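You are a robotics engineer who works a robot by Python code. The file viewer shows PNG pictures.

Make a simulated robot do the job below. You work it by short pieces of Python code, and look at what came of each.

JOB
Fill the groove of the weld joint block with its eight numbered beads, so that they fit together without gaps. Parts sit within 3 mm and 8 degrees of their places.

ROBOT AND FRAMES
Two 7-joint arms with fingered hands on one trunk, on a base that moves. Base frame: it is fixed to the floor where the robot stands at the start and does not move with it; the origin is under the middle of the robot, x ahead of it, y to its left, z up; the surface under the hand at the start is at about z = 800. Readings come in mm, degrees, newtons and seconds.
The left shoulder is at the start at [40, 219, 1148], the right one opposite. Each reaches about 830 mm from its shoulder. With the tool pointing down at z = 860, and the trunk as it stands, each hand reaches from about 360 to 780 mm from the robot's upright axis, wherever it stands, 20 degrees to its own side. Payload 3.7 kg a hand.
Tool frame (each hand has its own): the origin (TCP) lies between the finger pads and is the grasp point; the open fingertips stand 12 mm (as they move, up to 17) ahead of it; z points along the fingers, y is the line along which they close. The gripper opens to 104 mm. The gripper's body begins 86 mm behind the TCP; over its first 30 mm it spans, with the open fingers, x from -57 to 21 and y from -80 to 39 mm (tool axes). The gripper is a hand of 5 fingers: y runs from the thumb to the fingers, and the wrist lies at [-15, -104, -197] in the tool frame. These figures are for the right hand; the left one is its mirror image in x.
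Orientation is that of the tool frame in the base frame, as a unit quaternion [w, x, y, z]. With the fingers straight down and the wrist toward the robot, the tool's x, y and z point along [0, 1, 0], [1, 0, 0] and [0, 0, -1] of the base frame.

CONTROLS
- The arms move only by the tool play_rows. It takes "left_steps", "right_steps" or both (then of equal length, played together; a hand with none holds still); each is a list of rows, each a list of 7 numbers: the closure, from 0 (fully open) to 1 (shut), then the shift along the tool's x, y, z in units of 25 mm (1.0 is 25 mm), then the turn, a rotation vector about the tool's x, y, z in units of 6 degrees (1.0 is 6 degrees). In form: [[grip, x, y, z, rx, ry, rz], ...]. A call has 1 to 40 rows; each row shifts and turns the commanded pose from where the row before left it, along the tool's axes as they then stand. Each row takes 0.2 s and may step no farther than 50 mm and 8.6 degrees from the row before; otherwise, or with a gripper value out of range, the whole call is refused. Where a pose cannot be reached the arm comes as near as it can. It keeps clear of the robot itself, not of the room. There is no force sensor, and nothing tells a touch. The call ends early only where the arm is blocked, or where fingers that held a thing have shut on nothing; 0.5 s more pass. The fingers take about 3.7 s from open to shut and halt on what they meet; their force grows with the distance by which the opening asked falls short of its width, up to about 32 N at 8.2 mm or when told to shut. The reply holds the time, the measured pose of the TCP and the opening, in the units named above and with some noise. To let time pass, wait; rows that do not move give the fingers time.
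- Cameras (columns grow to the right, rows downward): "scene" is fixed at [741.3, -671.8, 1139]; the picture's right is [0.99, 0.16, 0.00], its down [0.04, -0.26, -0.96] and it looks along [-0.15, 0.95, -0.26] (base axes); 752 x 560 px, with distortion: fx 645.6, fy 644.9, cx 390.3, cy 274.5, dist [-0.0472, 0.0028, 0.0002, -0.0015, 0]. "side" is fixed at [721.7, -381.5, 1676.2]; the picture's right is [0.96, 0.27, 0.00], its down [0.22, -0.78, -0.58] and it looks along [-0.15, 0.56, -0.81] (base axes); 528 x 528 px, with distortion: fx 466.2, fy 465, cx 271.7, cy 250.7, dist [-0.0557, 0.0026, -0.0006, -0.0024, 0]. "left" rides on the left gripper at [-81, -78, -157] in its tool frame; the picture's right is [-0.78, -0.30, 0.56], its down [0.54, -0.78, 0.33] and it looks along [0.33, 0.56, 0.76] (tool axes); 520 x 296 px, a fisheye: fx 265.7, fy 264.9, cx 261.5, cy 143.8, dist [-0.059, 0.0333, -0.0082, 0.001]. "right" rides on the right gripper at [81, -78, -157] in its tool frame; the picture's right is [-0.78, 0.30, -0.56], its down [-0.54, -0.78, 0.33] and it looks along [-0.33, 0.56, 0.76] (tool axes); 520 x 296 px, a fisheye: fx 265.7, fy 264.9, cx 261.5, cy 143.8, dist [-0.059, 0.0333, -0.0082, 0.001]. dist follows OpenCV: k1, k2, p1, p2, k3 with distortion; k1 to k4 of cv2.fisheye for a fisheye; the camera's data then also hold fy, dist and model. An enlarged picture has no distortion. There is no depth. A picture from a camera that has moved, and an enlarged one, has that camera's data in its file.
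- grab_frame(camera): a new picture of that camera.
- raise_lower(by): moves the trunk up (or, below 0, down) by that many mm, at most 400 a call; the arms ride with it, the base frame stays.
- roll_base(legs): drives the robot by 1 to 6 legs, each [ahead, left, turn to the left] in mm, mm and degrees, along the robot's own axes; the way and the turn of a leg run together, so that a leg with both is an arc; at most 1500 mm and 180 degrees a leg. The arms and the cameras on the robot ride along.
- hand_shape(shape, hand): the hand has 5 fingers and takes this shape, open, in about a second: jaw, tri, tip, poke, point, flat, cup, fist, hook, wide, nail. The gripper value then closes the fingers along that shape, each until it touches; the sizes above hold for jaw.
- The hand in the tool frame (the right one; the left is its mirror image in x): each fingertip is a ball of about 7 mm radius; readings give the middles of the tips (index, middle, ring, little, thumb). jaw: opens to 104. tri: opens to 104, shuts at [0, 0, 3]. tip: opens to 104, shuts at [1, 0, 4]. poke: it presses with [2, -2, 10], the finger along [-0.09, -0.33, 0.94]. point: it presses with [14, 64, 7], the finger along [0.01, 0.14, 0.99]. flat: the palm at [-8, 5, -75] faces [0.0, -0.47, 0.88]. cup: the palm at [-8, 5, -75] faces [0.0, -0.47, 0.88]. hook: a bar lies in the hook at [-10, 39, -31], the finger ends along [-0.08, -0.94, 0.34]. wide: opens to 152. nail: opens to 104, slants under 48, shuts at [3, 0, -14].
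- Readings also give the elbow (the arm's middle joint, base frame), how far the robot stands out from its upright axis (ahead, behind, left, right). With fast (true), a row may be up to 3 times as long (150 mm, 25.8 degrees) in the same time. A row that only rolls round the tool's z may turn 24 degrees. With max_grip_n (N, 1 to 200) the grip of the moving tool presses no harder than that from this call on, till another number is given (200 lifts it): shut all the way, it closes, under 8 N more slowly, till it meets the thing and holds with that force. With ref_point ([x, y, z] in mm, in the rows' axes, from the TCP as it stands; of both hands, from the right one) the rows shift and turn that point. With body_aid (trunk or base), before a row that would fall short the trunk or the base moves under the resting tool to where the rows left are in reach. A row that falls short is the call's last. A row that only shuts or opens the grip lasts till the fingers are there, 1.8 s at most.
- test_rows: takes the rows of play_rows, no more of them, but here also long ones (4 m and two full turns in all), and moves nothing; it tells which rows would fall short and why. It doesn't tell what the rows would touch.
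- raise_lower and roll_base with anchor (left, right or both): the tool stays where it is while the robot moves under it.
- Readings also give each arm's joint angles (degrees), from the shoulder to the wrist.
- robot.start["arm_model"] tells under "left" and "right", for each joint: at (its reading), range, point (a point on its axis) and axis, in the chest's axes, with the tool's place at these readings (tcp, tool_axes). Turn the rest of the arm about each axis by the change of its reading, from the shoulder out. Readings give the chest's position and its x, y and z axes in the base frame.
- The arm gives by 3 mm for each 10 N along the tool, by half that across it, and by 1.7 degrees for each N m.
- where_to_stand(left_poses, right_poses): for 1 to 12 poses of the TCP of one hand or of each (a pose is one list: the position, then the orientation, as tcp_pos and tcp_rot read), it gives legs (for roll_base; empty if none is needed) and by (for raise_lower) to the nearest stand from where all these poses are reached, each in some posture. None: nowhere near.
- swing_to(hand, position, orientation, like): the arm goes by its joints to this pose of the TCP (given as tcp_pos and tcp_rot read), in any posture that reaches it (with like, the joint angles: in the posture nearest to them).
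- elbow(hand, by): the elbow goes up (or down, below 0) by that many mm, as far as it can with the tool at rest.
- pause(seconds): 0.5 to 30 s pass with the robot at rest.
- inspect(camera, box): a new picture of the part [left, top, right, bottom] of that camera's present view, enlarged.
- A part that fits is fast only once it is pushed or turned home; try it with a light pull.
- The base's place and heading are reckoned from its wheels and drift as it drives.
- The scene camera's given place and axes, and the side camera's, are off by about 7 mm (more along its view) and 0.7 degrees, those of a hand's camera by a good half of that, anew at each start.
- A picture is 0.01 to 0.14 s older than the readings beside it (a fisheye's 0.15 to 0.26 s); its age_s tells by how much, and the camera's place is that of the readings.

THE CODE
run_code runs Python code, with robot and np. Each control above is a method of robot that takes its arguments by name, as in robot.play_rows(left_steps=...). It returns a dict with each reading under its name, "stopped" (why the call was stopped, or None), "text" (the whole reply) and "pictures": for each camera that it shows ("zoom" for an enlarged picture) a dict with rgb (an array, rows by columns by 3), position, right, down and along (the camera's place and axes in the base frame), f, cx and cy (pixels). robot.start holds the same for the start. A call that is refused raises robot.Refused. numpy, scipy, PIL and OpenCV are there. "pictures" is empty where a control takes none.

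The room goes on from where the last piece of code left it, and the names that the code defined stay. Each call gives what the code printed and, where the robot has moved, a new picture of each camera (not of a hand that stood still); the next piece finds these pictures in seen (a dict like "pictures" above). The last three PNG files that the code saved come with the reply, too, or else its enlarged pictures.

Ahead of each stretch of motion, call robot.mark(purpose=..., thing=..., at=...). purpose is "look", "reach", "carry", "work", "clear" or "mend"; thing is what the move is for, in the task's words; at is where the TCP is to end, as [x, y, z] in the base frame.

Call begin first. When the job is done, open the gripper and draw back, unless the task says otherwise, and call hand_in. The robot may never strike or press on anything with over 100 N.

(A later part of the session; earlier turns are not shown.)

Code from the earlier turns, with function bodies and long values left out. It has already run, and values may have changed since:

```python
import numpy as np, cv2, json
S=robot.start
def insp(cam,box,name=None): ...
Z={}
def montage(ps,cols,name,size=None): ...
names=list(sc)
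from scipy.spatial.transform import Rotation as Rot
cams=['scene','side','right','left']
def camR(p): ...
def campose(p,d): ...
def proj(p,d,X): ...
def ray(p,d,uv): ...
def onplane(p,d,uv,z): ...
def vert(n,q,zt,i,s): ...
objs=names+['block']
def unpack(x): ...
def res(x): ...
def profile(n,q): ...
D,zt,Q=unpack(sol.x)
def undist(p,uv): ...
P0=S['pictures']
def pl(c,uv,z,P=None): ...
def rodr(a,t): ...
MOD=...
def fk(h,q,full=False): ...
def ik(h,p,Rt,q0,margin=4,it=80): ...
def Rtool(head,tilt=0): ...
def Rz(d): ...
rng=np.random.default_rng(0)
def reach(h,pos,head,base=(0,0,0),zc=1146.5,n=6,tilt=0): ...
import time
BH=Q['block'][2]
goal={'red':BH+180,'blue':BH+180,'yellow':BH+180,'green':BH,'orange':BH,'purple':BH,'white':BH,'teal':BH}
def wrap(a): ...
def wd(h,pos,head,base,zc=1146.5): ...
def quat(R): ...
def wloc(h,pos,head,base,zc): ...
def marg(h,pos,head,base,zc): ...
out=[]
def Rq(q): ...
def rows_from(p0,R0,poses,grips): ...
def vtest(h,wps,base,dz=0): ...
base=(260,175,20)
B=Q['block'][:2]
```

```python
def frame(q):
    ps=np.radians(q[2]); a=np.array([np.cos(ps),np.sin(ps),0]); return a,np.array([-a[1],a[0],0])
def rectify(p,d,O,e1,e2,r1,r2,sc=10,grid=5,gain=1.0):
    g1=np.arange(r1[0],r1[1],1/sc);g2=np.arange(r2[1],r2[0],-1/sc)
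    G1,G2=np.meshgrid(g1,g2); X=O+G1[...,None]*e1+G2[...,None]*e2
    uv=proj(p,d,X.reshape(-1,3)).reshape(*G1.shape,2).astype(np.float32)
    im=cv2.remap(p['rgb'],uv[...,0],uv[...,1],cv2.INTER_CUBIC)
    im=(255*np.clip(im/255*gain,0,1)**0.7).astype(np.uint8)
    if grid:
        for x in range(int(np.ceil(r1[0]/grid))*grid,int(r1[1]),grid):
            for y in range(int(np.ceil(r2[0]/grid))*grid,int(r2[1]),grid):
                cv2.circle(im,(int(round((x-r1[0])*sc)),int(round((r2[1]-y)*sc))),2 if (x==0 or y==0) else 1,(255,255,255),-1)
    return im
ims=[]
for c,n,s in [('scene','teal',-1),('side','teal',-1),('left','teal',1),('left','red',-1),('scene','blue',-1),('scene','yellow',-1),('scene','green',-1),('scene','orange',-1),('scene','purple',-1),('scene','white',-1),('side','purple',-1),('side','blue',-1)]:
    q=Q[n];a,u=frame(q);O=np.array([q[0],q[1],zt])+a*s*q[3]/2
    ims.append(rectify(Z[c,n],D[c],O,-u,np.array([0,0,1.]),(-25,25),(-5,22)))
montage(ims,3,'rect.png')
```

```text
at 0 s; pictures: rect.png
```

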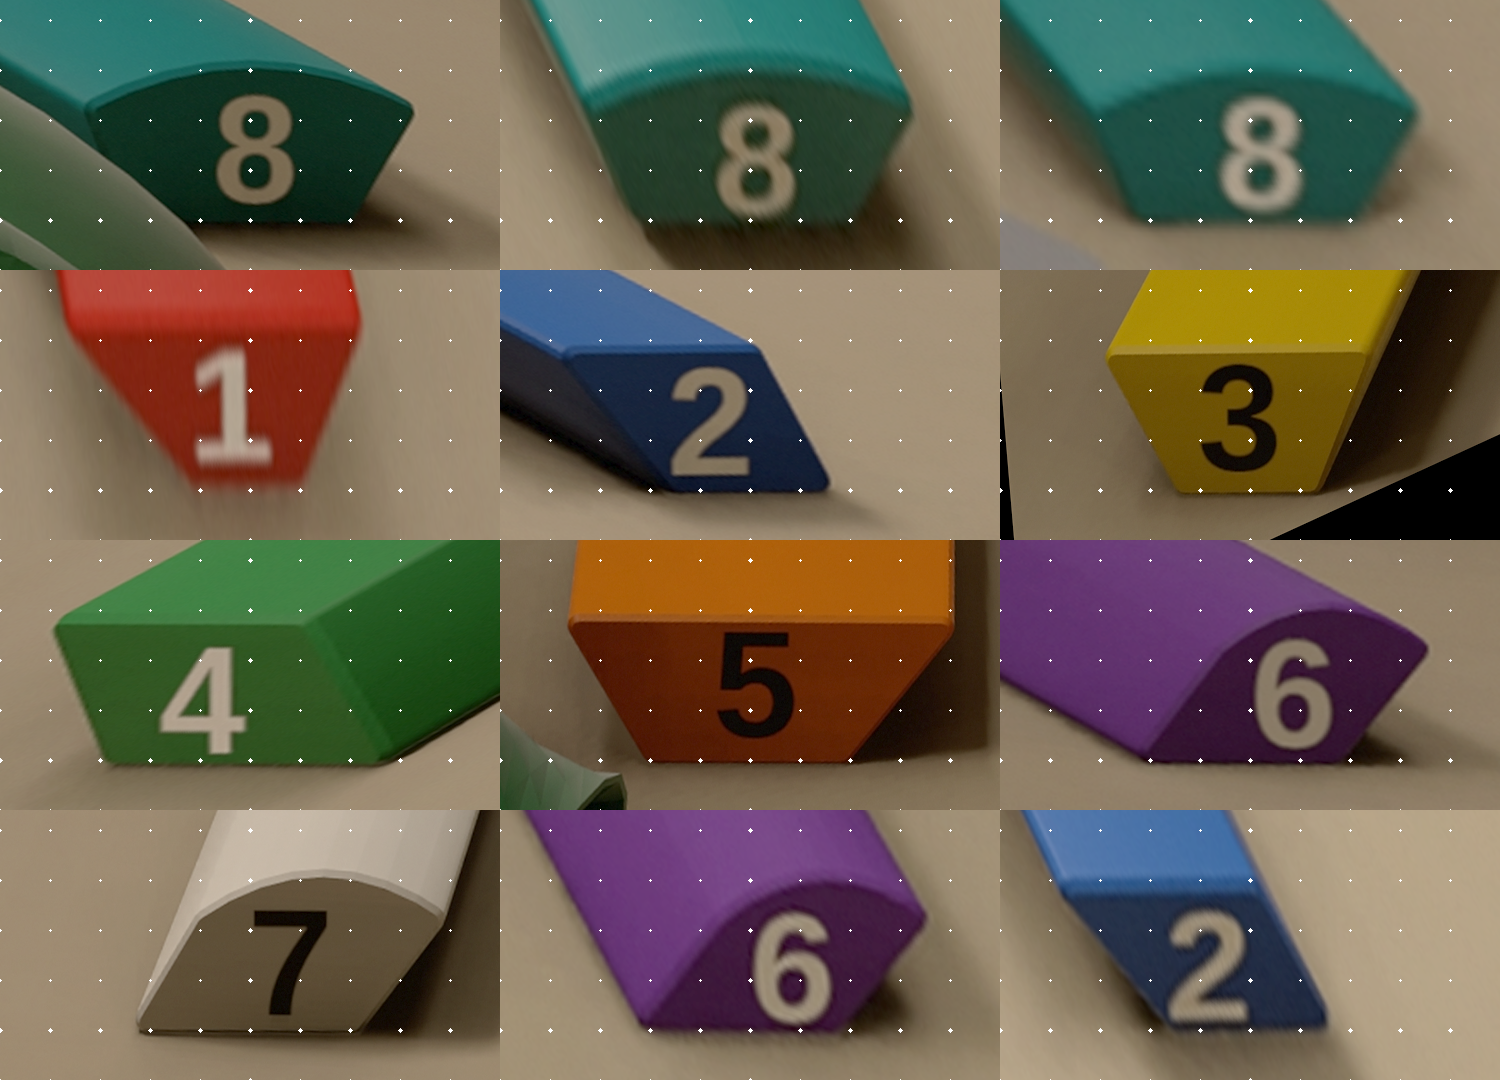

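```python
from scipy.ndimage import map_coordinates, gaussian_filter
def poly(n,s):
    # polygon in (u,z), counter-clockwise; s[0] is the length
    if n=='block':
        W,H,T1,T2,R1,R2,h0=s[1:8]
        return np.array([(-W,0),(W,0),(W,H),(T2,H),(R2,h0),(R1,h0),(T1,H),(-W,H)])
    b,sl,sr,h,c=s[1:6]
    ul=b/2+sl*h; ur=-b/2+sr*h
    P=[(-b/2,0),(b/2,0),(ul,h)]
    if n in('purple','white','teal'):
        for t in np.linspace(0,1,7)[1:-1]: P.append((ul+(ur-ul)*t,h+c*4*t*(1-t)))
    return np.array(P+[(ur,h)])
def mesh(n,s):
    r=0.25 if n=='block' else 0.7
    P=poly(n,s); m=len(P); E=np.roll(P,-1,0)-P; N=np.stack([E[:,1],-E[:,0]],1); N/=np.linalg.norm(N,axis=1)[:,None]
    Np=np.roll(N,1,0); Pi=P-r*(N+Np)/(1+(N*Np).sum(1))[:,None]; l=s[0]/2-r
    V=np.vstack([np.c_[-l*np.ones(m),Pi],np.c_[l*np.ones(m),Pi]])
    N3=np.c_[np.zeros(m),N]; ed=[]
    for i in range(m):
        ed.append((i,i+m,N3[i-1],N3[i])); ed.append((i,(i+1)%m,np.array([-1.,0,0]),N3[i])); ed.append((i+m,(i+1)%m+m,np.array([1.,0,0]),N3[i]))
    return V,ed,r
def convex_parts(n,s):
    P=poly(n,s)
    if n!='block': return [P]
    return [np.array([P[0],(P[5][0],0),P[5],P[6],P[7]]),np.array([(P[4][0],0),P[1],P[2],P[3],P[4]]),np.array([P[0],P[1],(P[1][0],P[4][1]),(P[0][0],P[4][1])])]
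def occluded(X,c,n,s,T,shrink=0.5):
    R,t=T; A=(X-t)@R; Dv=(c-t)@R-A; out=np.zeros(len(X),bool)
    for P in convex_parts(n,s):
        E=np.roll(P,-1,0)-P; N=np.stack([E[:,1],-E[:,0]],1); N/=np.linalg.norm(N,axis=1)[:,None]
        NN=np.vstack([np.c_[np.zeros(len(P)),N],[1,0,0],[-1,0,0]]); dd=np.r_[(N*P).sum(1),s[0]/2,s[0]/2]-shrink
        num=dd-A@NN.T; den=Dv@NN.T; den[np.abs(den)<1e-9]=1e-9; tt=num/den
        lo=np.where(den<0,tt,0).max(1); hi=np.where(den>0,tt,1).min(1); out|=np.maximum(lo,0)<hi
    return out
def pin(p,C,X):
    Y=(np.atleast_2d(X)-C[0])@C[1]
    return np.stack([p['f']*Y[:,0]/Y[:,2]+p['cx'],p['f']*Y[:,1]/Y[:,2]+p['cy']],1)
def samples(p,C,n,s,T,others=(),step=1.2):
    V,ed,r=mesh(n,s); R,t=T; cl=(C[0]-t)@R; L=[]
    for (i,j,n1,n2) in ed:
        mid=(V[i]+V[j])/2; v=cl-mid; v/=np.linalg.norm(v); e=V[j]-V[i]; ln=np.linalg.norm(e); e=e/ln
        d1,d2=n1@v,n2@v
        if max(d1,d2)<=0: continue
        sil=min(d1,d2)<=0
        if sil: o=np.cross(e,v); o/=np.linalg.norm(o); o*=np.sign(o@(n1+n2))
        else:
            if n1@n2>0.8 or min(d1,d2)<0.08: continue
            o=(n1+n2)/np.linalg.norm(n1+n2)
        k=max(1,int((ln-1.5)/step))
        for tt in (0.5+(np.arange(k)-(k-1)/2)*step/ln): L.append((i,j,tt,*(o*r),sil))
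    L=np.array(L); X=spts(V,L)@R.T+t
    keep=np.ones(len(L),bool)
    if n=='block': keep&=~occluded(X,C[0],n,s,T,0.6)
    for (n2,s2,T2) in others: keep&=~occluded(X,C[0],n2,s2,T2,0.3)
    uv=pin(p,C,X); h,w=p['rgb'].shape[:2]; keep&=(uv[:,0]>6)&(uv[:,1]>6)&(uv[:,0]<w-7)&(uv[:,1]<h-7)
    L=L[keep];X=X[keep];uv=uv[keep]
    e=(V[L[:,1].astype(int)]-V[L[:,0].astype(int)])@R.T; d=pin(p,C,X+e*1e-3)-uv; d/=np.linalg.norm(d,axis=1)[:,None]+1e-12
    nr=np.stack([d[:,1],-d[:,0]],1); sg=np.sign(((pin(p,C,X+L[:,3:6]@R.T)-uv)*nr).sum(1)+1e-12); nr*=sg[:,None]
    return L,uv,nr
def spts(V,L):
    return V[L[:,0].astype(int)]*(1-L[:,2:3])+V[L[:,1].astype(int)]*L[:,2:3]+L[:,3:6]
HUE={'red':(2,9),'blue':(218,22),'yellow':(43,9),'green':(118,25),'orange':(20,10),'purple':(285,35),'teal':(168,22)}
def iscol(n,c):
    hsv=cv2.cvtColor((np.clip(c,0,255)/255).astype(np.float32).reshape(-1,1,3),cv2.COLOR_RGB2HSV).reshape(*c.shape)
    H,Sa,Va=hsv[...,0],hsv[...,1],hsv[...,2]
    if n=='block': return (Sa<0.62)&((np.abs(wrap(H-20))<35)|(Sa<0.15))&(Va>0.08)
    if n=='white': return (Sa<0.55)&(np.abs(wrap(H-32))<18)&(Va>0.2)
    h,w=HUE[n]; return (np.abs(wrap(H-h))<w)&(Sa>{'yellow':.7,'orange':.75,'red':.6}.get(n,.3))&(Va>0.07)
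def search(p,C,n,s,T,rmm,others=(),mask=None):
    L,uv,nr=samples(p,C,n,s,T,others)
    if len(L)==0: return L,uv,nr,1
    sc=p['f']/((T[1]-C[0])@C[1][:,2])
    if 'sm' not in p: p['sm']=gaussian_filter(p['rgb'].astype(np.float32),(0.8,0.8,0))
    rp=max(2.,rmm*sc); ts=np.arange(-np.ceil(rp)-3,np.ceil(rp)+3.1,0.5); Pp=uv[:,None]+ts[None,:,None]*nr[:,None]
    col=np.stack([map_coordinates(p['sm'][...,k],[Pp[...,1],Pp[...,0]],order=1,mode='nearest') for k in range(3)],-1)
    f=np.sqrt(col+4); g=np.zeros(col.shape[:2]); g[:,1:-1]=np.linalg.norm(f[:,2:]-f[:,:-2],axis=2)
    ic=iscol(n,col); ins=np.roll(ic,5,1); outs=np.roll(ic,-5,1)
    ok=ins&(outs|(L[:,6:7]>0))
    if n not in('block','white'): ok&=~((L[:,6:7]>0)&outs&(np.roll(col,-5,1).max(2)>0.6*np.roll(col,5,1).max(2)))
    pk=(g>=np.roll(g,1,1))&(g>=np.roll(g,-1,1))&(np.abs(ts)<=rp)[None]
    sco=np.minimum(g,1.5)*ok*pk*np.exp(-0.5*(ts/rp)**2)[None]; k=sco.argmax(1); ii=np.arange(len(k)); good=sco[ii,k]>0.12
    k=np.clip(k,1,len(ts)-2); a,b,c=g[ii,k-1],g[ii,k],g[ii,k+1]; dt=np.clip(0.5*(a-c)/(a-2*b+c-1e-9),-1,1)
    m=uv+(ts[k]+0.5*dt)[:,None]*nr
    if mask is not None: good&=mask(m)
    return L[good],m[good],nr[good],sc
def eres(p,C,V,T,M):
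    L,m,nr,sc=M
    if len(L)==0: return np.zeros(0)
    return ((pin(p,C,spts(V,L)@T[0].T+T[1])-m)*nr).sum(1)/sc
def overlay(p,C,items,Ms=(),gam=0.7,up=1):
    im=(255*(p['rgb']/255)**gam).astype(np.uint8)
    if up!=1: im=cv2.resize(im,None,fx=up,fy=up,interpolation=cv2.INTER_CUBIC)
    for k,(n,s,T) in enumerate(items):
        L,uv,nr=samples(p,C,n,s,T,[it for j,it in enumerate(items) if j!=k],step=1.0)
        for x in uv: cv2.circle(im,tuple(np.round(((x+.5)*up-.5)*16).astype(int).tolist()),10,(0,255,255),-1,cv2.LINE_AA,4)
    for M in Ms:
        for x in M[1]: cv2.circle(im,tuple(np.round(((x+.5)*up-.5)*16).astype(int).tolist()),10,(255,0,255),-1,cv2.LINE_AA,4)
    return im
SH={'block':np.array(Q['block'][3:]),'red':[55.8,11.5,.8,-.4,16.1,0],'blue':[55.8,16.5,.8,.55,14.2,0],'yellow':[55.8,13.8,.55,-.4,14.2,0],'green':[55.8,28.3,.4,.6,14.2,0],'orange':[55.8,20.6,.6,-.8,14.2,0],'purple':[55.8,20.4,-.8,-.8,11.5,4],'white':[55.8,22.8,-.57,-.8,11.5,4],'teal':[55.8,22,.4,-.57,11.5,4]}
SH={k:np.array(v,float) for k,v in SH.items()}
PO={n:Q[n][:3].copy() for n in objs}
def Tof(po,z): return Rz(po[2]),np.array([po[0],po[1],z])
SH0={k:v.copy() for k,v in SH.items()}
def unp2(x):
    D={c:x[6*i:6*i+6] for i,c in enumerate(cams)}; zt=x[24]; k=25; po={};sh={}
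    for n in objs:
        po[n]=x[k:k+3];k+=3;m=len(SH[n]);sh[n]=x[k:k+m];k+=m
    return D,zt,po,sh
def gn(fun,x,it=3,c=1.5,nprior=0):
    for _ in range(it):
        r=fun(x); J=np.stack([(fun(x+np.eye(len(x))[i]*1e-4)-r)/1e-4 for i in range(len(x))],1)
        dx=np.zeros(len(x))
        for _ in range(8):
            w=1/(1+((r+J@dx)/c)**2)
            if nprior: w[-nprior:]=1
            H=J.T@(J*w[:,None]); dx=-np.linalg.solve(H+1e-9*np.eye(len(x)),J.T@(w*r))
        x=x+dx
    return x,np.linalg.inv(H+1e-9*np.eye(len(x)))
x=np.concatenate([D[c] for c in cams]+[[zt]]+[np.r_[PO[n],SH[n]] for n in objs])
t0=time.time()
for rmm in (1.2,0.8,0.6):
    D,zt,PO,SH=unp2(x)
    MM={(c,n):search(p,campose(p,D[c]),n,SH[n],Tof(PO[n],zt),rmm) for (c,n),p in Z.items()}
    def f2(x):
        D,zt,po,sh=unp2(x); Vs={n:mesh(n,sh[n])[0] for n in objs}; Cs={c:campose(P0[c],D[c]) for c in cams}
        r=[eres(Z[c,n],Cs[c],Vs[n],Tof(po[n],zt),M)/0.5 for (c,n),M in MM.items()]
        for c in cams: r.append(D[c]/(np.array([4,4,6,.4,.4,.4])*(1 if c in('scene','side') else .55)))
        r.append([(zt-800)/10]); r+= [(sh[n]-SH0[n])/2 for n in objs]
        return np.concatenate(r)
    x,cov=gn(f2,x,1,0.4,25+sum(len(v) for v in SH.values()))
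D,zt,PO,SH=unp2(x); MM0=MM
print(time.time()-t0,zt,np.median(np.abs(f2(x)))*.5)
for c in cams: print(c,D[c])
for n in objs: print(n,PO[n],SH[n])
ks=[('scene','block'),('side','block'),('right','block'),('left','block'),('scene','teal'),('side','teal'),('left','red'),('scene','white')]
montage([overlay(Z[k],campose(Z[k],D[k[0]]),[(k[1],SH[k[1]],Tof(PO[k[1]],zt))],[MM[k]])[:528,(110 if k[0]=='scene' else 0):][:,:528] for k in ks],4,'ov.png')
```

```text
1.4388890266418457 800.6230461779319 0.0745702859981078
scene [ 4.86 -5.56 -5.15  0.35 -0.65 -0.24]
side [-3.8   0.02  5.51  0.12 -0.11  0.16]
right [ 0.15  2.44  0.    0.2  -0.1   0.2 ]
left [-1.21 -0.37  3.83  0.2  -0.09  0.15]
red [524.91 160.38  11.63] [55.95 11.44  0.78 -0.4  16.54  0.  ]
blue [570.92 250.98 143.01] [56.14 16.61  0.83  0.54 14.57  0.  ]
yellow [ 868.84 -135.71   59.96] [56.13 14.05  0.57 -0.39 14.26  0.  ]
green [605.6  -14.9   40.32] [55.72 28.82  0.35  0.54 14.61  0.  ]
orange [915.26   6.48  74.38] [56.2  20.1   0.61 -0.77 14.3   0.  ]
purple [632.57 597.04 124.14] [56.39 20.97 -0.78 -0.72 11.96  3.92]
white [ 470.73 -112.17  104.55] [56.4  22.51 -0.56 -0.81 11.64  4.65]
teal [859.84 148.9  127.37] [56.15 21.17  0.47 -0.55 11.87  4.03]
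block [701.39 114.72 -22.36] [ 49.38  70.    71.   -42.1   40.46   4.88  16.9   12.29]
at 0 s; pictures: none, as the robot has not moved
```

View /workdir/runs/start0/ov.png

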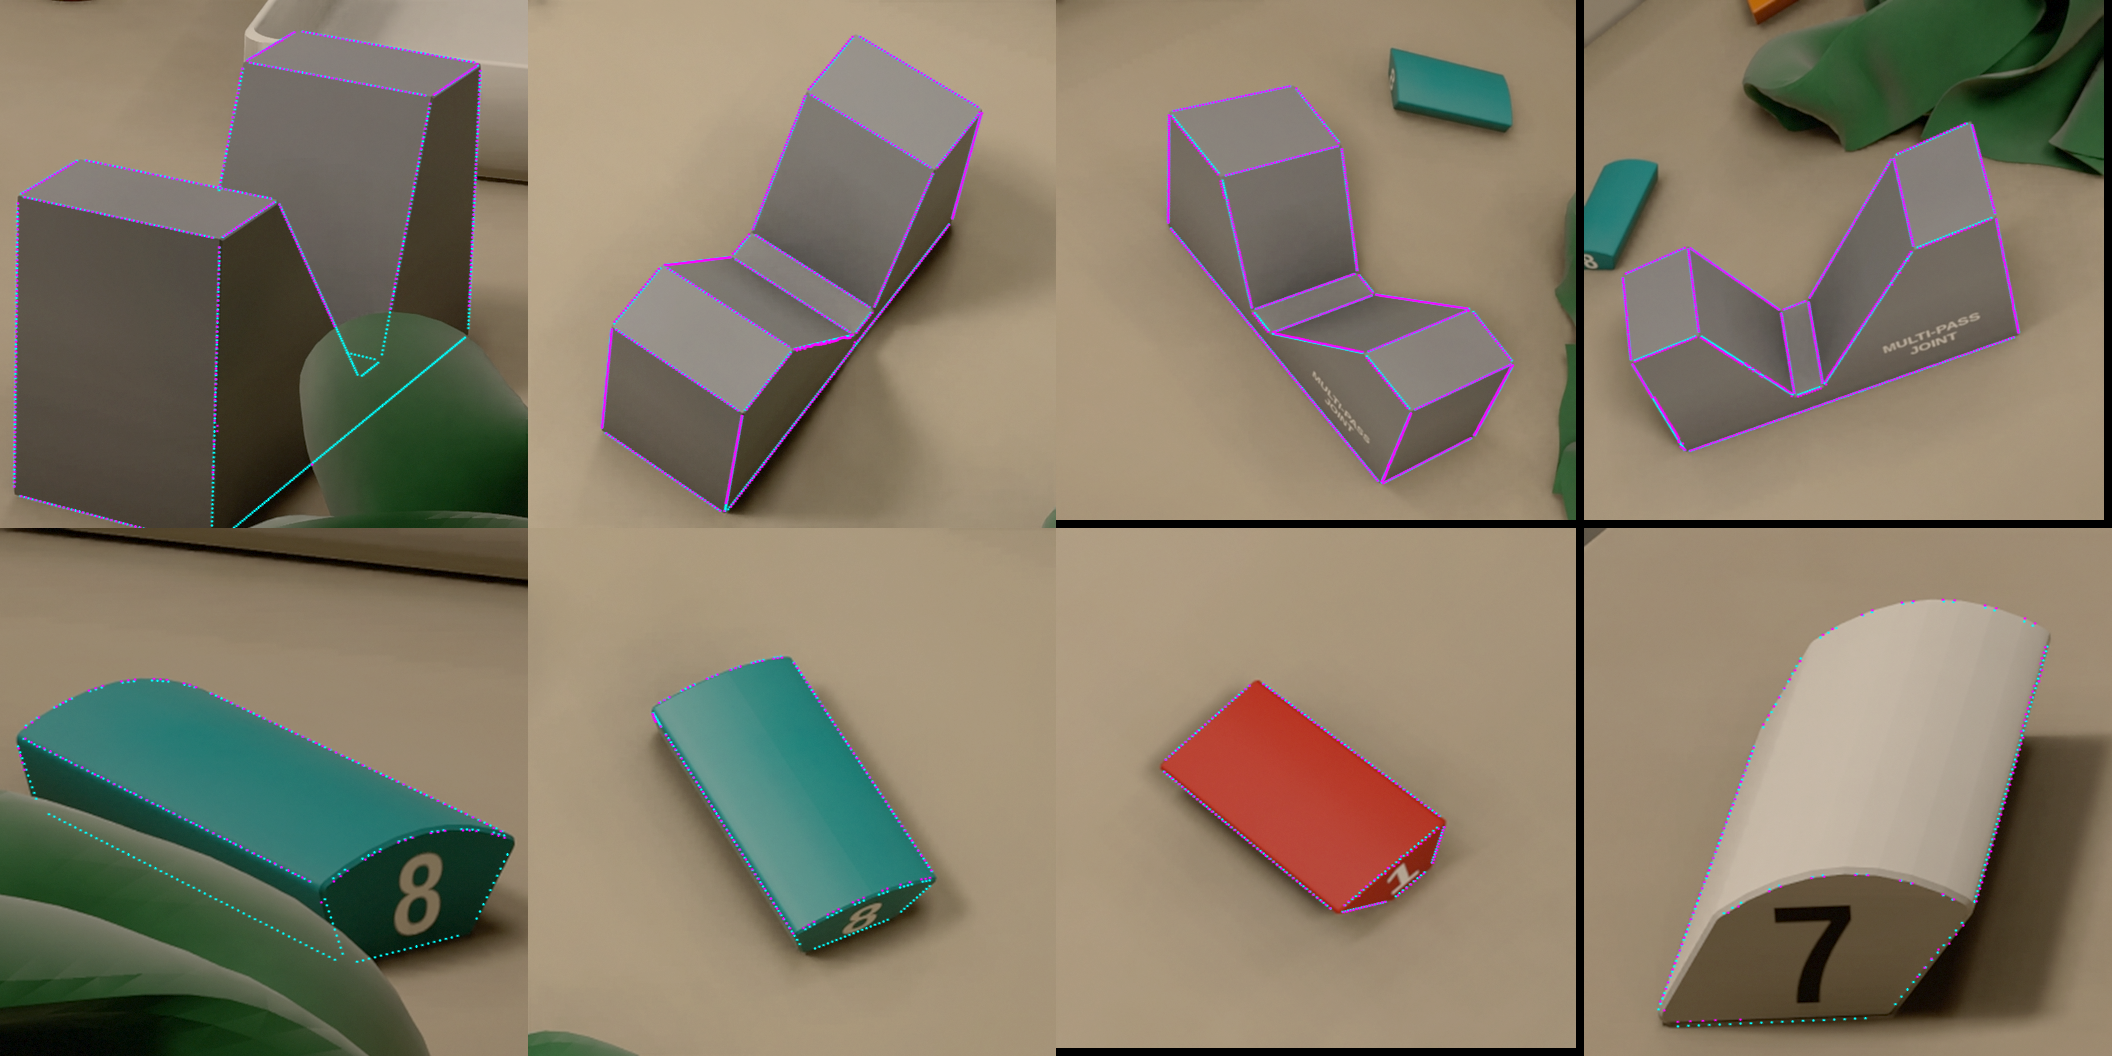

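```python
HUE.update({'teal':(162,30),'green':(112,30),'blue':(222,35)})
def iscol(n,c):
    hsv=cv2.cvtColor((np.clip(c,0,255)/255).astype(np.float32).reshape(-1,1,3),cv2.COLOR_RGB2HSV).reshape(*c.shape)
    H,Sa,Va=hsv[...,0],hsv[...,1],hsv[...,2]
    if n=='block': return (Sa<0.7)&((np.abs(wrap(H-20))<35)|(Sa<0.15))&(Va>0.06)
    if n=='white': return (Sa<0.65)&(np.abs(wrap(H-32))<18)&(Va>0.15)
    h,w=HUE[n]; return (np.abs(wrap(H-h))<w)&(Sa>{'yellow':.7,'orange':.75,'red':.6}.get(n,.3))&(Va>0.04)
def rawproj(p,C,X):
    Y=(np.atleast_2d(X)-C[0])@C[1]; K=np.array([[p['f'],0,p['cx']],[0,p['fy'],p['cy']],[0,0,1]])
    if p['model']=='fisheye': return cv2.fisheye.projectPoints(Y.reshape(-1,1,3),np.zeros(3),np.zeros(3),K,np.array(p['dist']))[0].reshape(-1,2)
    return cv2.projectPoints(Y.reshape(-1,1,3),np.zeros(3),np.zeros(3),K,np.array(p['dist']))[0].reshape(-1,2)
def zoom_at(cam,C,X,rad):
    p=P0[cam]; X=np.array(X,float); h,w=p['rgb'].shape[:2]
    if (X-C[0])@C[1][:,2]<0.35*np.linalg.norm(X-C[0]): return None
    u,v=rawproj(p,C,X)[0]; r=rad*p['f']/np.linalg.norm(X-C[0])
    if not(-r/2<u<w+r/2 and -r/2<v<h+r/2): return None
    box=[max(0,u-r),max(0,v-r),min(w,u+r),min(h,v+r)]
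    try: z=insp(cam,[int(round(b)) for b in box])
    except robot.Refused as e: print('refused',e); return None
    z['cam']=cam; return z
def tips(r,h): return np.array(r[h+'_fingertips'])@Rq(r[h+'_tcp_rot']).T+r[h+'_tcp_pos']
def drawtips(im,p,C,X,rad=7):
    for x in X:
        v=x-C[0];v/=np.linalg.norm(v);e1=np.cross(v,[0.3,0.2,1]);e1/=np.linalg.norm(e1);e2=np.cross(v,e1)
        for a in np.linspace(0,2*np.pi,32,endpoint=False):
            uv=pin(p,C,x+rad*(np.cos(a)*e1+np.sin(a)*e2))[0]
            if np.abs(uv).max()<5000: cv2.circle(im,tuple(np.round(uv*16).astype(int).tolist()),10,(255,60,60),-1,cv2.LINE_AA,4)
    return im
CF={c:campose(P0[c],D[c]) for c in cams}
ims=[]
for h in('right','left'):
  for c in ('scene','side',h):
    for k in (0,4):
        if h=='left' and c=='scene': continue
        X=tips(S,h); z=zoom_at(c,CF[c],X[k],35)
        if z is not None:
            im=drawtips((255*(z['rgb']/255)**.6).astype(np.uint8),z,CF[c],X); ims.append(im[:528,(110 if c=='scene' else 0):][:,:528])
montage(ims,5,'tips.png',(400,400))
```

```text
at 0 s; pictures: tips.png
```

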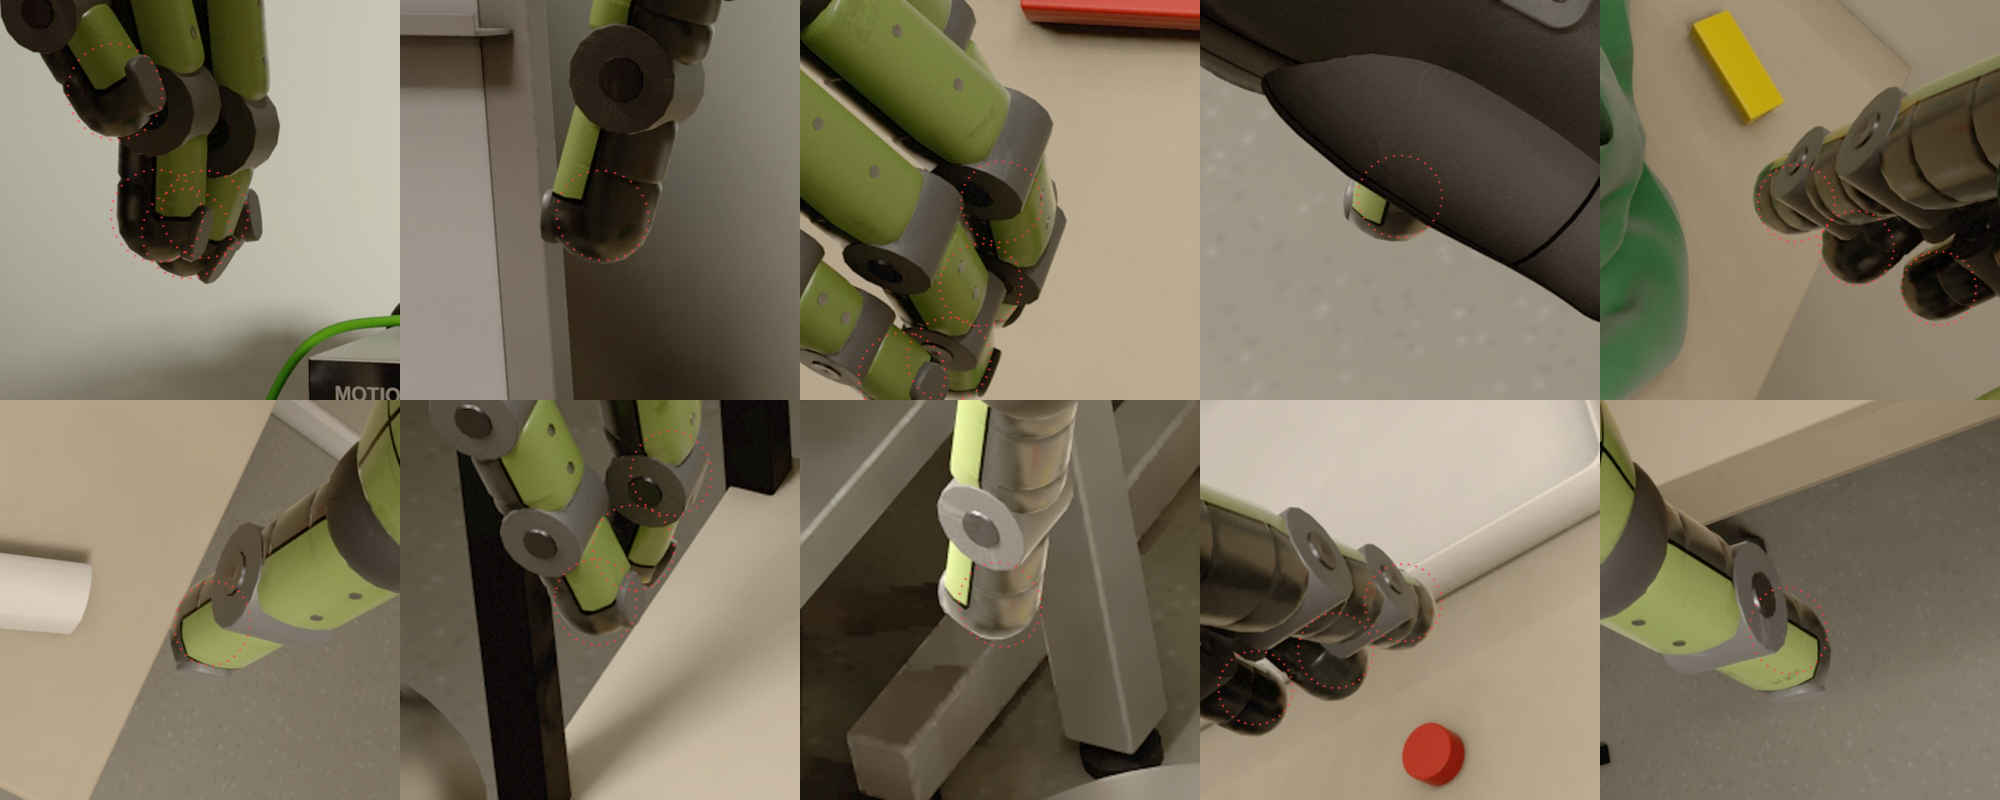

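```python
BH=PO['block'][2];B=PO['block'][:2]
goal={n:(BH+180 if n in('red','blue','yellow') else BH) for n in names}
PH={n:BH-wrap(goal[n]-PO[n][2]) for n in names}; print(PH)
def best_ik(h,pos,head,base,zc=1146.5,sign=-1,n=14):
    Rb=Rz(base[2]); p=Rb.T@(np.array(pos)-[base[0],base[1],zc]); Rt=Rb.T@Rtool(head); m=MOD[h]; out=[]
    for k in range(n):
        q0=np.array([rng.uniform(-20,100),rng.uniform(0,70),rng.uniform(-70,70),rng.uniform(40,130),rng.uniform(-100,100),sign*80,rng.uniform(-120,120)])
        q,ok=ik(h,p,Rt,q0,it=40,margin=3)
        if ok and np.sign(q[5])==sign:
            mg=np.minimum(q-m['rng'][:,0],m['rng'][:,1]-q); out.append((np.sum(1/mg),q,fk(h,q,True)[2][3]+[0,0,zc]))
    return min(out,key=lambda o:o[0])[1:] if out else None
for base in [(260,175,20),(260,215,35),(250,180,28)]:
    w=[]
    for n in names[:4]:
        w+=[((*PO[n][:2],900),PH[n]),((*PO[n][:2],812),PH[n]),((*B,900),BH),((*B,825),BH)]
    t,lab=vtest('right',w,base); print(base,lab,t.split('\n')[0][:300])
    for n in names[3:]+['block']:
        o=best_ik('right',(*PO[n][:2],812),PH.get(n,BH),base); print('    ',n,None if o is None else (np.round(o[0]),np.round(o[1])))
```

```text
{'red': np.float64(-168.37126874150258), 'blue': np.float64(-36.9869060441509), 'yellow': np.float64(-120.03785118643741), 'green': np.float64(40.31985457893515), 'orange': np.float64(74.38126312748302), 'purple': np.float64(124.14172154993479), 'white': np.float64(104.55431492237457), 'teal': np.float64(127.37436210335791)}
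(260, 175, 20) [0, 0, 0, 0, 0, 1, 2, 2, 2, 2, 3, 4, 5, 6, 7, 8, 8, 8, 9, 10, 10, 10, 11, 12, 12, 13, 14, 14, 15] right hand would fall short: row 24, 25, 26, 27, 28 (row 24: joint 4 at its end (1 is at the shoulder); short by 27.0 mm and 9.0 degrees; another posture of the arm reaches the last pose; with body_aid the robot looks for a place from which the rows are in reach)
     green None
     orange (array([ 51.,  49., -42.,  58.,  93., -70., -62.]), array([ 217., -451., 1021.]))
     purple None
     white (array([  31.,  119.,  -93.,  135.,  137.,  -30., -121.]), array([ -32., -508., 1262.]))
     teal (array([  67.,   27.,  -62.,   39.,  101.,  -91., -100.]), array([ 310., -350., 1044.]))
     block (array([   3.,   -6.,  -12.,  127.,  -35., -103.,   37.]), array([  74., -182.,  834.]))
(260, 215, 35) [0, 0, 0, 0, 0, 1, 2, 2, 2, 2, 3, 4, 5, 6, 7, 8, 8, 8, 9, 10, 10, 10, 11, 12, 12, 13, 14, 14, 15] right hand would fall short: row 10, 11, 12, 14, 15, 22, 23, 24, 25, 26, 27, 28, 29 (row 10: joint 4 at its end (1 is at the shoulder); short by 39.0 mm and 28.0 degrees; another posture of the arm reaches the last pose; with body_aid the robot looks for a place from which the rows are in reach)
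     green None
     orange (array([  8.,  70.,  -5.,  69., 103., -68., -65.]), array([  74., -517., 1038.]))
     purple (array([ 65.,   2., -69.,  54.,  85., -63., -48.]), array([ 329., -211., 1018.]))
     white (array([  -2.,  121., -105.,  126., -148.,  -39.,  155.]), array([  38., -503., 1293.]))
     teal (array([ 38.,  50., -23.,  65.,  90., -99., -93.]), array([ 183., -458.,  993.]))
     block (array([  55.,   73.,  -89.,  141.,   28., -101.,  129.]), array([ 128., -519., 1083.]))
(250, 180, 28) [0, 0, 0, 0, 0, 1, 2, 2, 2, 2, 3, 4, 5, 6, 7, 8, 8, 8, 9, 10, 10, 10, 11, 12, 12, 13, 14, 14, 15] right hand would fall short: row 24, 25, 26, 27, 28 (row 24: joint 4 at its end (1 is at the shoulder); short by 45.0 mm and 16.0 degrees; another posture of the arm reaches the last pose; with body_aid the robot looks for a place from which the rows are in reach)
     green None
     orange (array([ 43.,  62., -41.,  63., 102., -66., -62.]), array([ 158., -494., 1039.]))
     purple None
     white (array([  70.,  136., -120.,  133.,  117.,  -50., -108.]), array([-167., -455., 1208.]))
     teal (array([ 62.,  41., -58.,  50., 103., -90., -97.]), array([ 264., -416., 1038.]))
     block (array([  -0.,   -7.,   -1.,  132.,  -35., -102.,   33.]), array([  56., -180.,  832.]))
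at 0 s; pictures: scene, side
```

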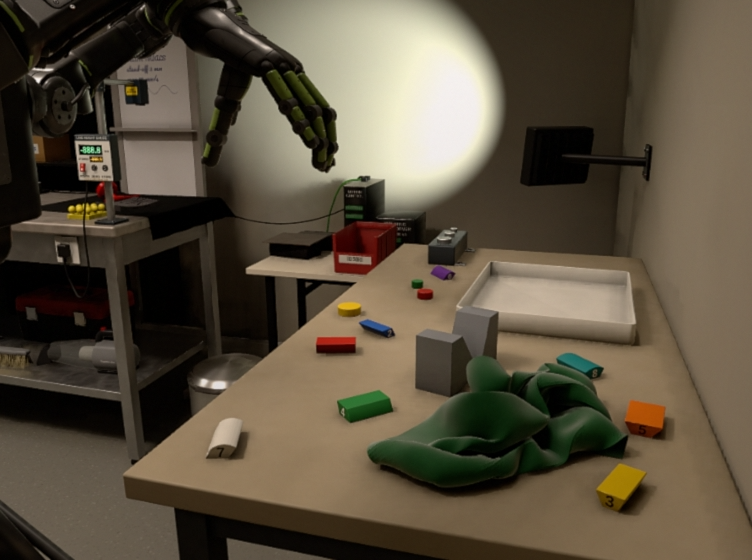

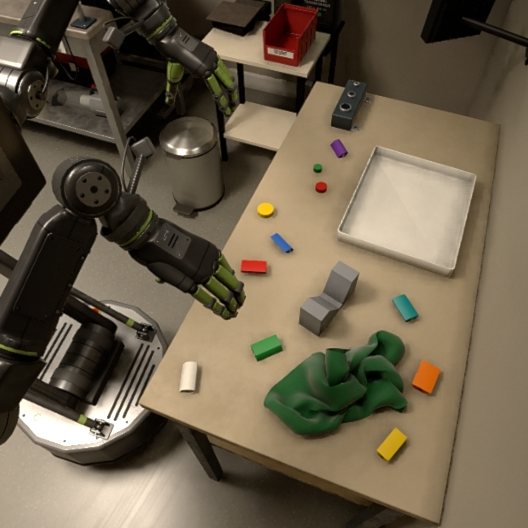

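```python
def short(t):
    t=t.split('\n')[0]
    return 'ok' if 'every row' in t else t.replace('right hand would fall short: ','').replace(' (1 is at the shoulder)','').split('; another')[0][:110]
for base in [(260,175,20),(290,400,15),(290,420,5),(270,400,25)]:
    print(base)
    for n in names[3:]:
        w=[((*B,930),-60),((*PO[n][:2],900),PH[n]-180),((*PO[n][:2],812),PH[n]-180),((*PO[n][:2],900),PH[n]-180),((*B,900),BH-180),((*B,850),BH-180)]
        t,lab=vtest('right',w,base); print('   ',n,round(wd('right',(*PO[n][:2],812),PH[n]-180,base)),''.join(map(str,lab)),short(t))
```

```text
(260, 175, 20)
    green 344 001123445 ok
    orange 589 0011234445 ok
    purple 733 0012344445 row 3, 4, 5, 6, 7 (row 3: joint 2, 6 at its end; short by 172.0 mm and 1.0 degrees
    white 150 001234445 row 3, 4, 5, 6 (row 3: joint 4 at its end; short by 200.0 mm and 9.0 degrees
    teal 498 0012344445 ok
(290, 400, 15)
    green 349 001123445 row 4, 5 (row 4: joint 3, 6 at its end; short by 77.0 mm and 37.0 degrees
    orange 569 0011234445 ok
    purple 528 0012344445 ok
    white 257 001234445 row 3, 4, 5, 6 (row 3: joint 4 at its end; short by 285.0 mm and 13.0 degrees
    teal 424 0012344445 ok
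(290, 420, 5)
    green 382 001123445 ok
    orange 605 0011234445 ok
    purple 536 0012344445 row 3, 4, 5 (row 3: joint 2, 6 at its end; short by 16.0 mm and 0.0 degrees
    white 271 001234445 row 3 (row 3: joint 4 at its end; short by 198.0 mm and 10.0 degrees
    teal 459 0012344445 ok
(270, 400, 25)
    green 345 001123445 ok
    orange 559 0011234445 ok
    purple 506 0012344445 ok
    white 271 001234445 row 3, 4, 5, 6 (row 3: joint 4 at its end; short by 303.0 mm and 14.0 degrees
    teal 411 0012344445 ok
at 0 s; pictures: scene, side
```

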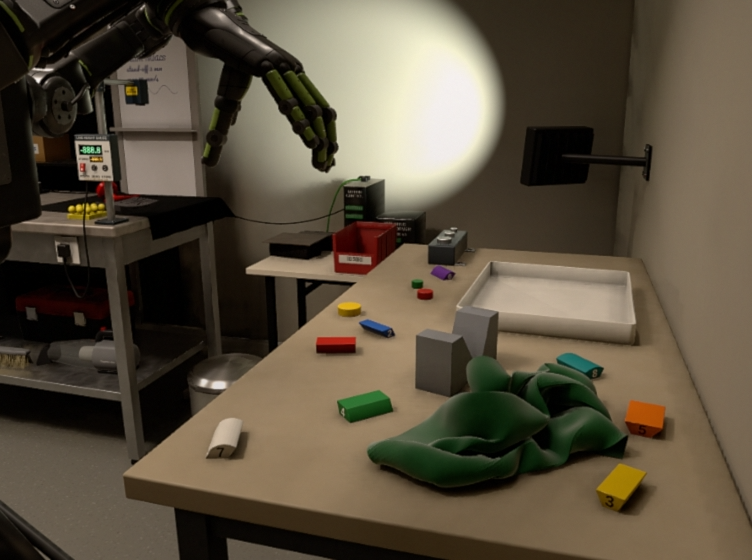

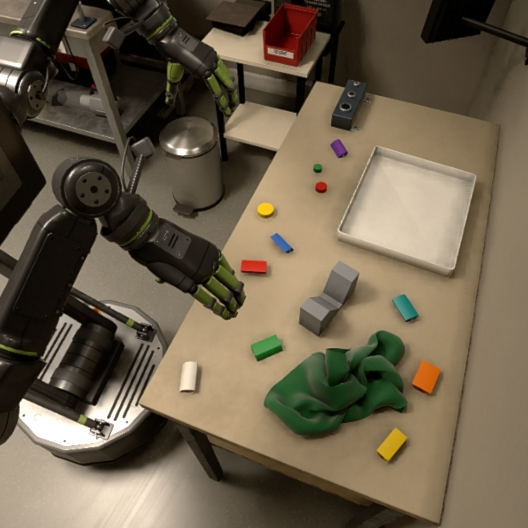

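```python
def leg_to(cur,tgt):
    th=tgt[2]-cur[2]; d=Rz(-cur[2]-th/2)[:2,:2]@(np.array(tgt[:2])-cur[:2])/np.sinc(np.radians(th)/2/np.pi)
    return [float(d[0]),float(d[1]),float(th)]
A=(265,178,20)
at=Rz(20)@np.array(S['right_tcp_pos'])+[A[0],A[1],0]
robot.mark(purpose='reach',thing='bead 1',at=[float(PO['red'][0]),float(PO['red'][1]),814.])
r=robot.roll_base(legs=[leg_to(np.array(S['robot x, y, heading']),A)]); print(r['text'])
if not r['stopped']:
    r=robot.hand_shape(shape='tip',hand='right'); print(r['text'])
```

```text
clock: 2.1
left_tcp_pos: [535.6, 587.2, 1118.6]
left_tcp_rot: [0.001, 0.576, 0.818, -0.002]
left_width: 103.5
left_shape: jaw
left_fingertips: [[-6.2, 58.0, 2.4], [10.7, 59.1, 3.4], [28.0, 60.6, 0.2], [43.4, 56.6, -19.1], [0.1, -58.7, 2.5]]
left_joint angles: [-4.3, 113.6, 31.6, 127.4, 97.0, -69.9, 50.4]
left_elbow: [160.5, 681.6, 1283.2]
right_tcp_pos: [781.4, 288.5, 1093.3]
right_tcp_rot: [0.0, 0.576, 0.817, -0.004]
right_width: 103.8
right_shape: jaw
right_fingertips: [[5.0, 58.0, 2.7], [-10.7, 59.2, 4.4], [-28.0, 59.4, 0.1], [-42.5, 57.6, -19.4], [0.5, -58.6, 2.2]]
right_joint angles: [87.9, 23.8, -59.4, 100.7, -123.9, 106.2, -117.9]
right_elbow: [698.1, -20.5, 1146.1]
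trunk travel left (down, up): [-385.0, 87.0]
robot x, y, heading: [267.3, 174.9, 19.7]
stands out: [598.0, 352.0, 587.0, 400.0]
chest position: [271.4, 183.2, 1146.6]
chest axes: [[0.942, 0.3355, -0.0049], [-0.3355, 0.942, -0.003], [0.0036, 0.0045, 1.0]]
clock: 3.0
left_tcp_pos: [534.7, 584.7, 1119.5]
left_tcp_rot: [0.001, 0.576, 0.818, -0.001]
left_width: 103.5
left_shape: jaw
left_fingertips: [[-6.2, 58.0, 2.4], [10.7, 59.1, 3.4], [28.0, 60.6, 0.2], [43.4, 56.6, -19.1], [0.1, -58.7, 2.5]]
left_joint angles: [-4.8, 113.7, 31.5, 126.9, 96.8, -69.6, 50.1]
left_elbow: [161.4, 679.4, 1283.7]
right_tcp_pos: [782.0, 286.6, 1092.0]
right_tcp_rot: [0.001, 0.577, 0.817, -0.001]
right_width: 103.2
right_shape: tip
right_fingertips: [[1.4, 57.9, 2.6], [-8.4, -3.8, -46.4], [-25.4, -7.9, -49.1], [-37.2, -9.6, -56.4], [0.5, -58.6, 2.2]]
right_joint angles: [87.8, 23.5, -59.6, 100.0, -124.1, 105.9, -118.1]
right_elbow: [692.7, -20.8, 1145.7]
trunk travel left (down, up): [-385.0, 87.0]
robot x, y, heading: [267.3, 174.9, 19.7]
stands out: [588.0, 354.0, 584.0, 401.0]
chest position: [269.0, 180.5, 1146.8]
chest axes: [[0.9421, 0.3354, -0.0011], [-0.3354, 0.9421, -0.0009], [0.0008, 0.0013, 1.0]]
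at 3 s; pictures: scene, right, left, side
```

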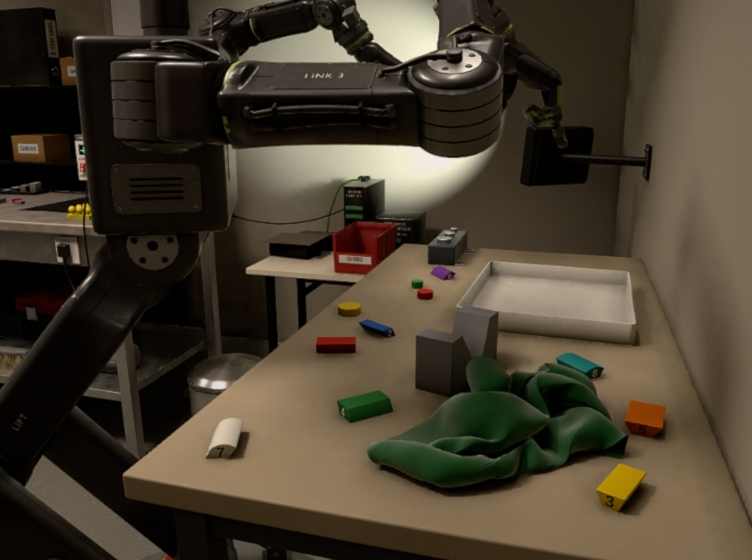

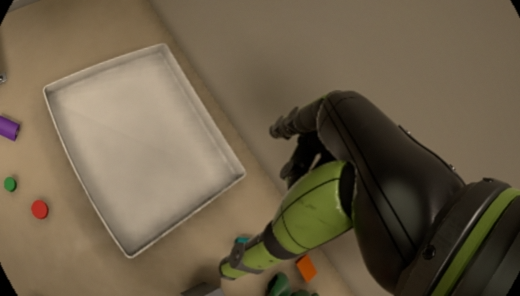

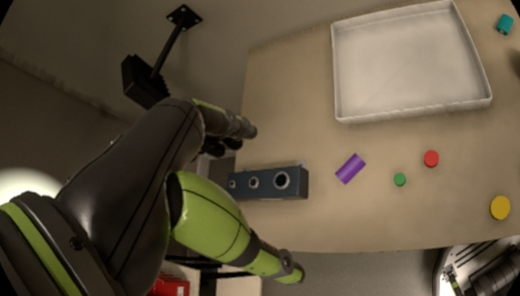

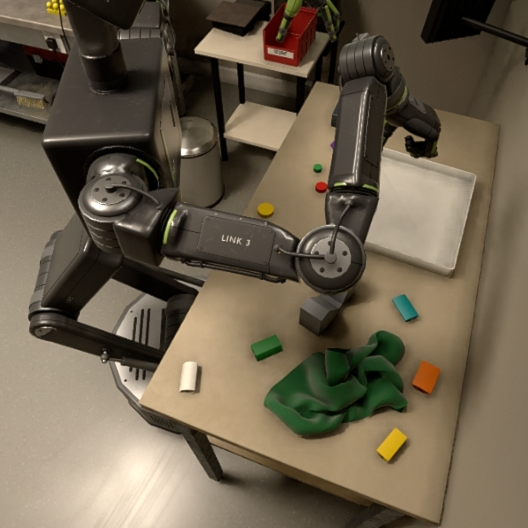

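```python
last=r
HE=D['right'].copy()
Rc_t=Rq(S['right_tcp_rot']).T@camR(P0['right']); tc_t=Rq(S['right_tcp_rot']).T@(P0['right']['position']-S['right_tcp_pos']); print(tc_t,Rc_t)
print(Rq(r['right_tcp_rot']).T@(seen['right']['position']-r['right_tcp_pos']))
Rt=Rq(r['right_tcp_rot']);pt=np.array(r['right_tcp_pos'])
ims=[]
for c in('scene','side','right'):
    C=CF[c] if c!='right' else campose(seen['right'],HE)
    z=zoom_at(c,C,pt+Rt@[-15,5,-35],65 if c!='right' else 40)
    im=drawtips((255*(z['rgb']/255)**.5).astype(np.uint8),z,C,tips(r,'right')); ims.append(im)
    if c=='scene': ims.append(rectify(z,D[c],pt+Rt@[-25,0,0],Rt[:,1],-Rt[:,2],(-70,70),(-15,85),5,10,2.5))
montage(ims,2,'hand.png')
g=robot.grab_frame(camera='right'); print(g.keys())
```

```text
[  80.39  -75.91 -156.11] [[-0.78 -0.53 -0.33]
 [ 0.3  -0.78  0.55]
 [-0.56  0.33  0.76]]
[  81.57  -77.19 -158.09]
dict_keys(['stopped', 'text', 'taken', 'pictures'])
at 3 s; pictures: hand.png
```

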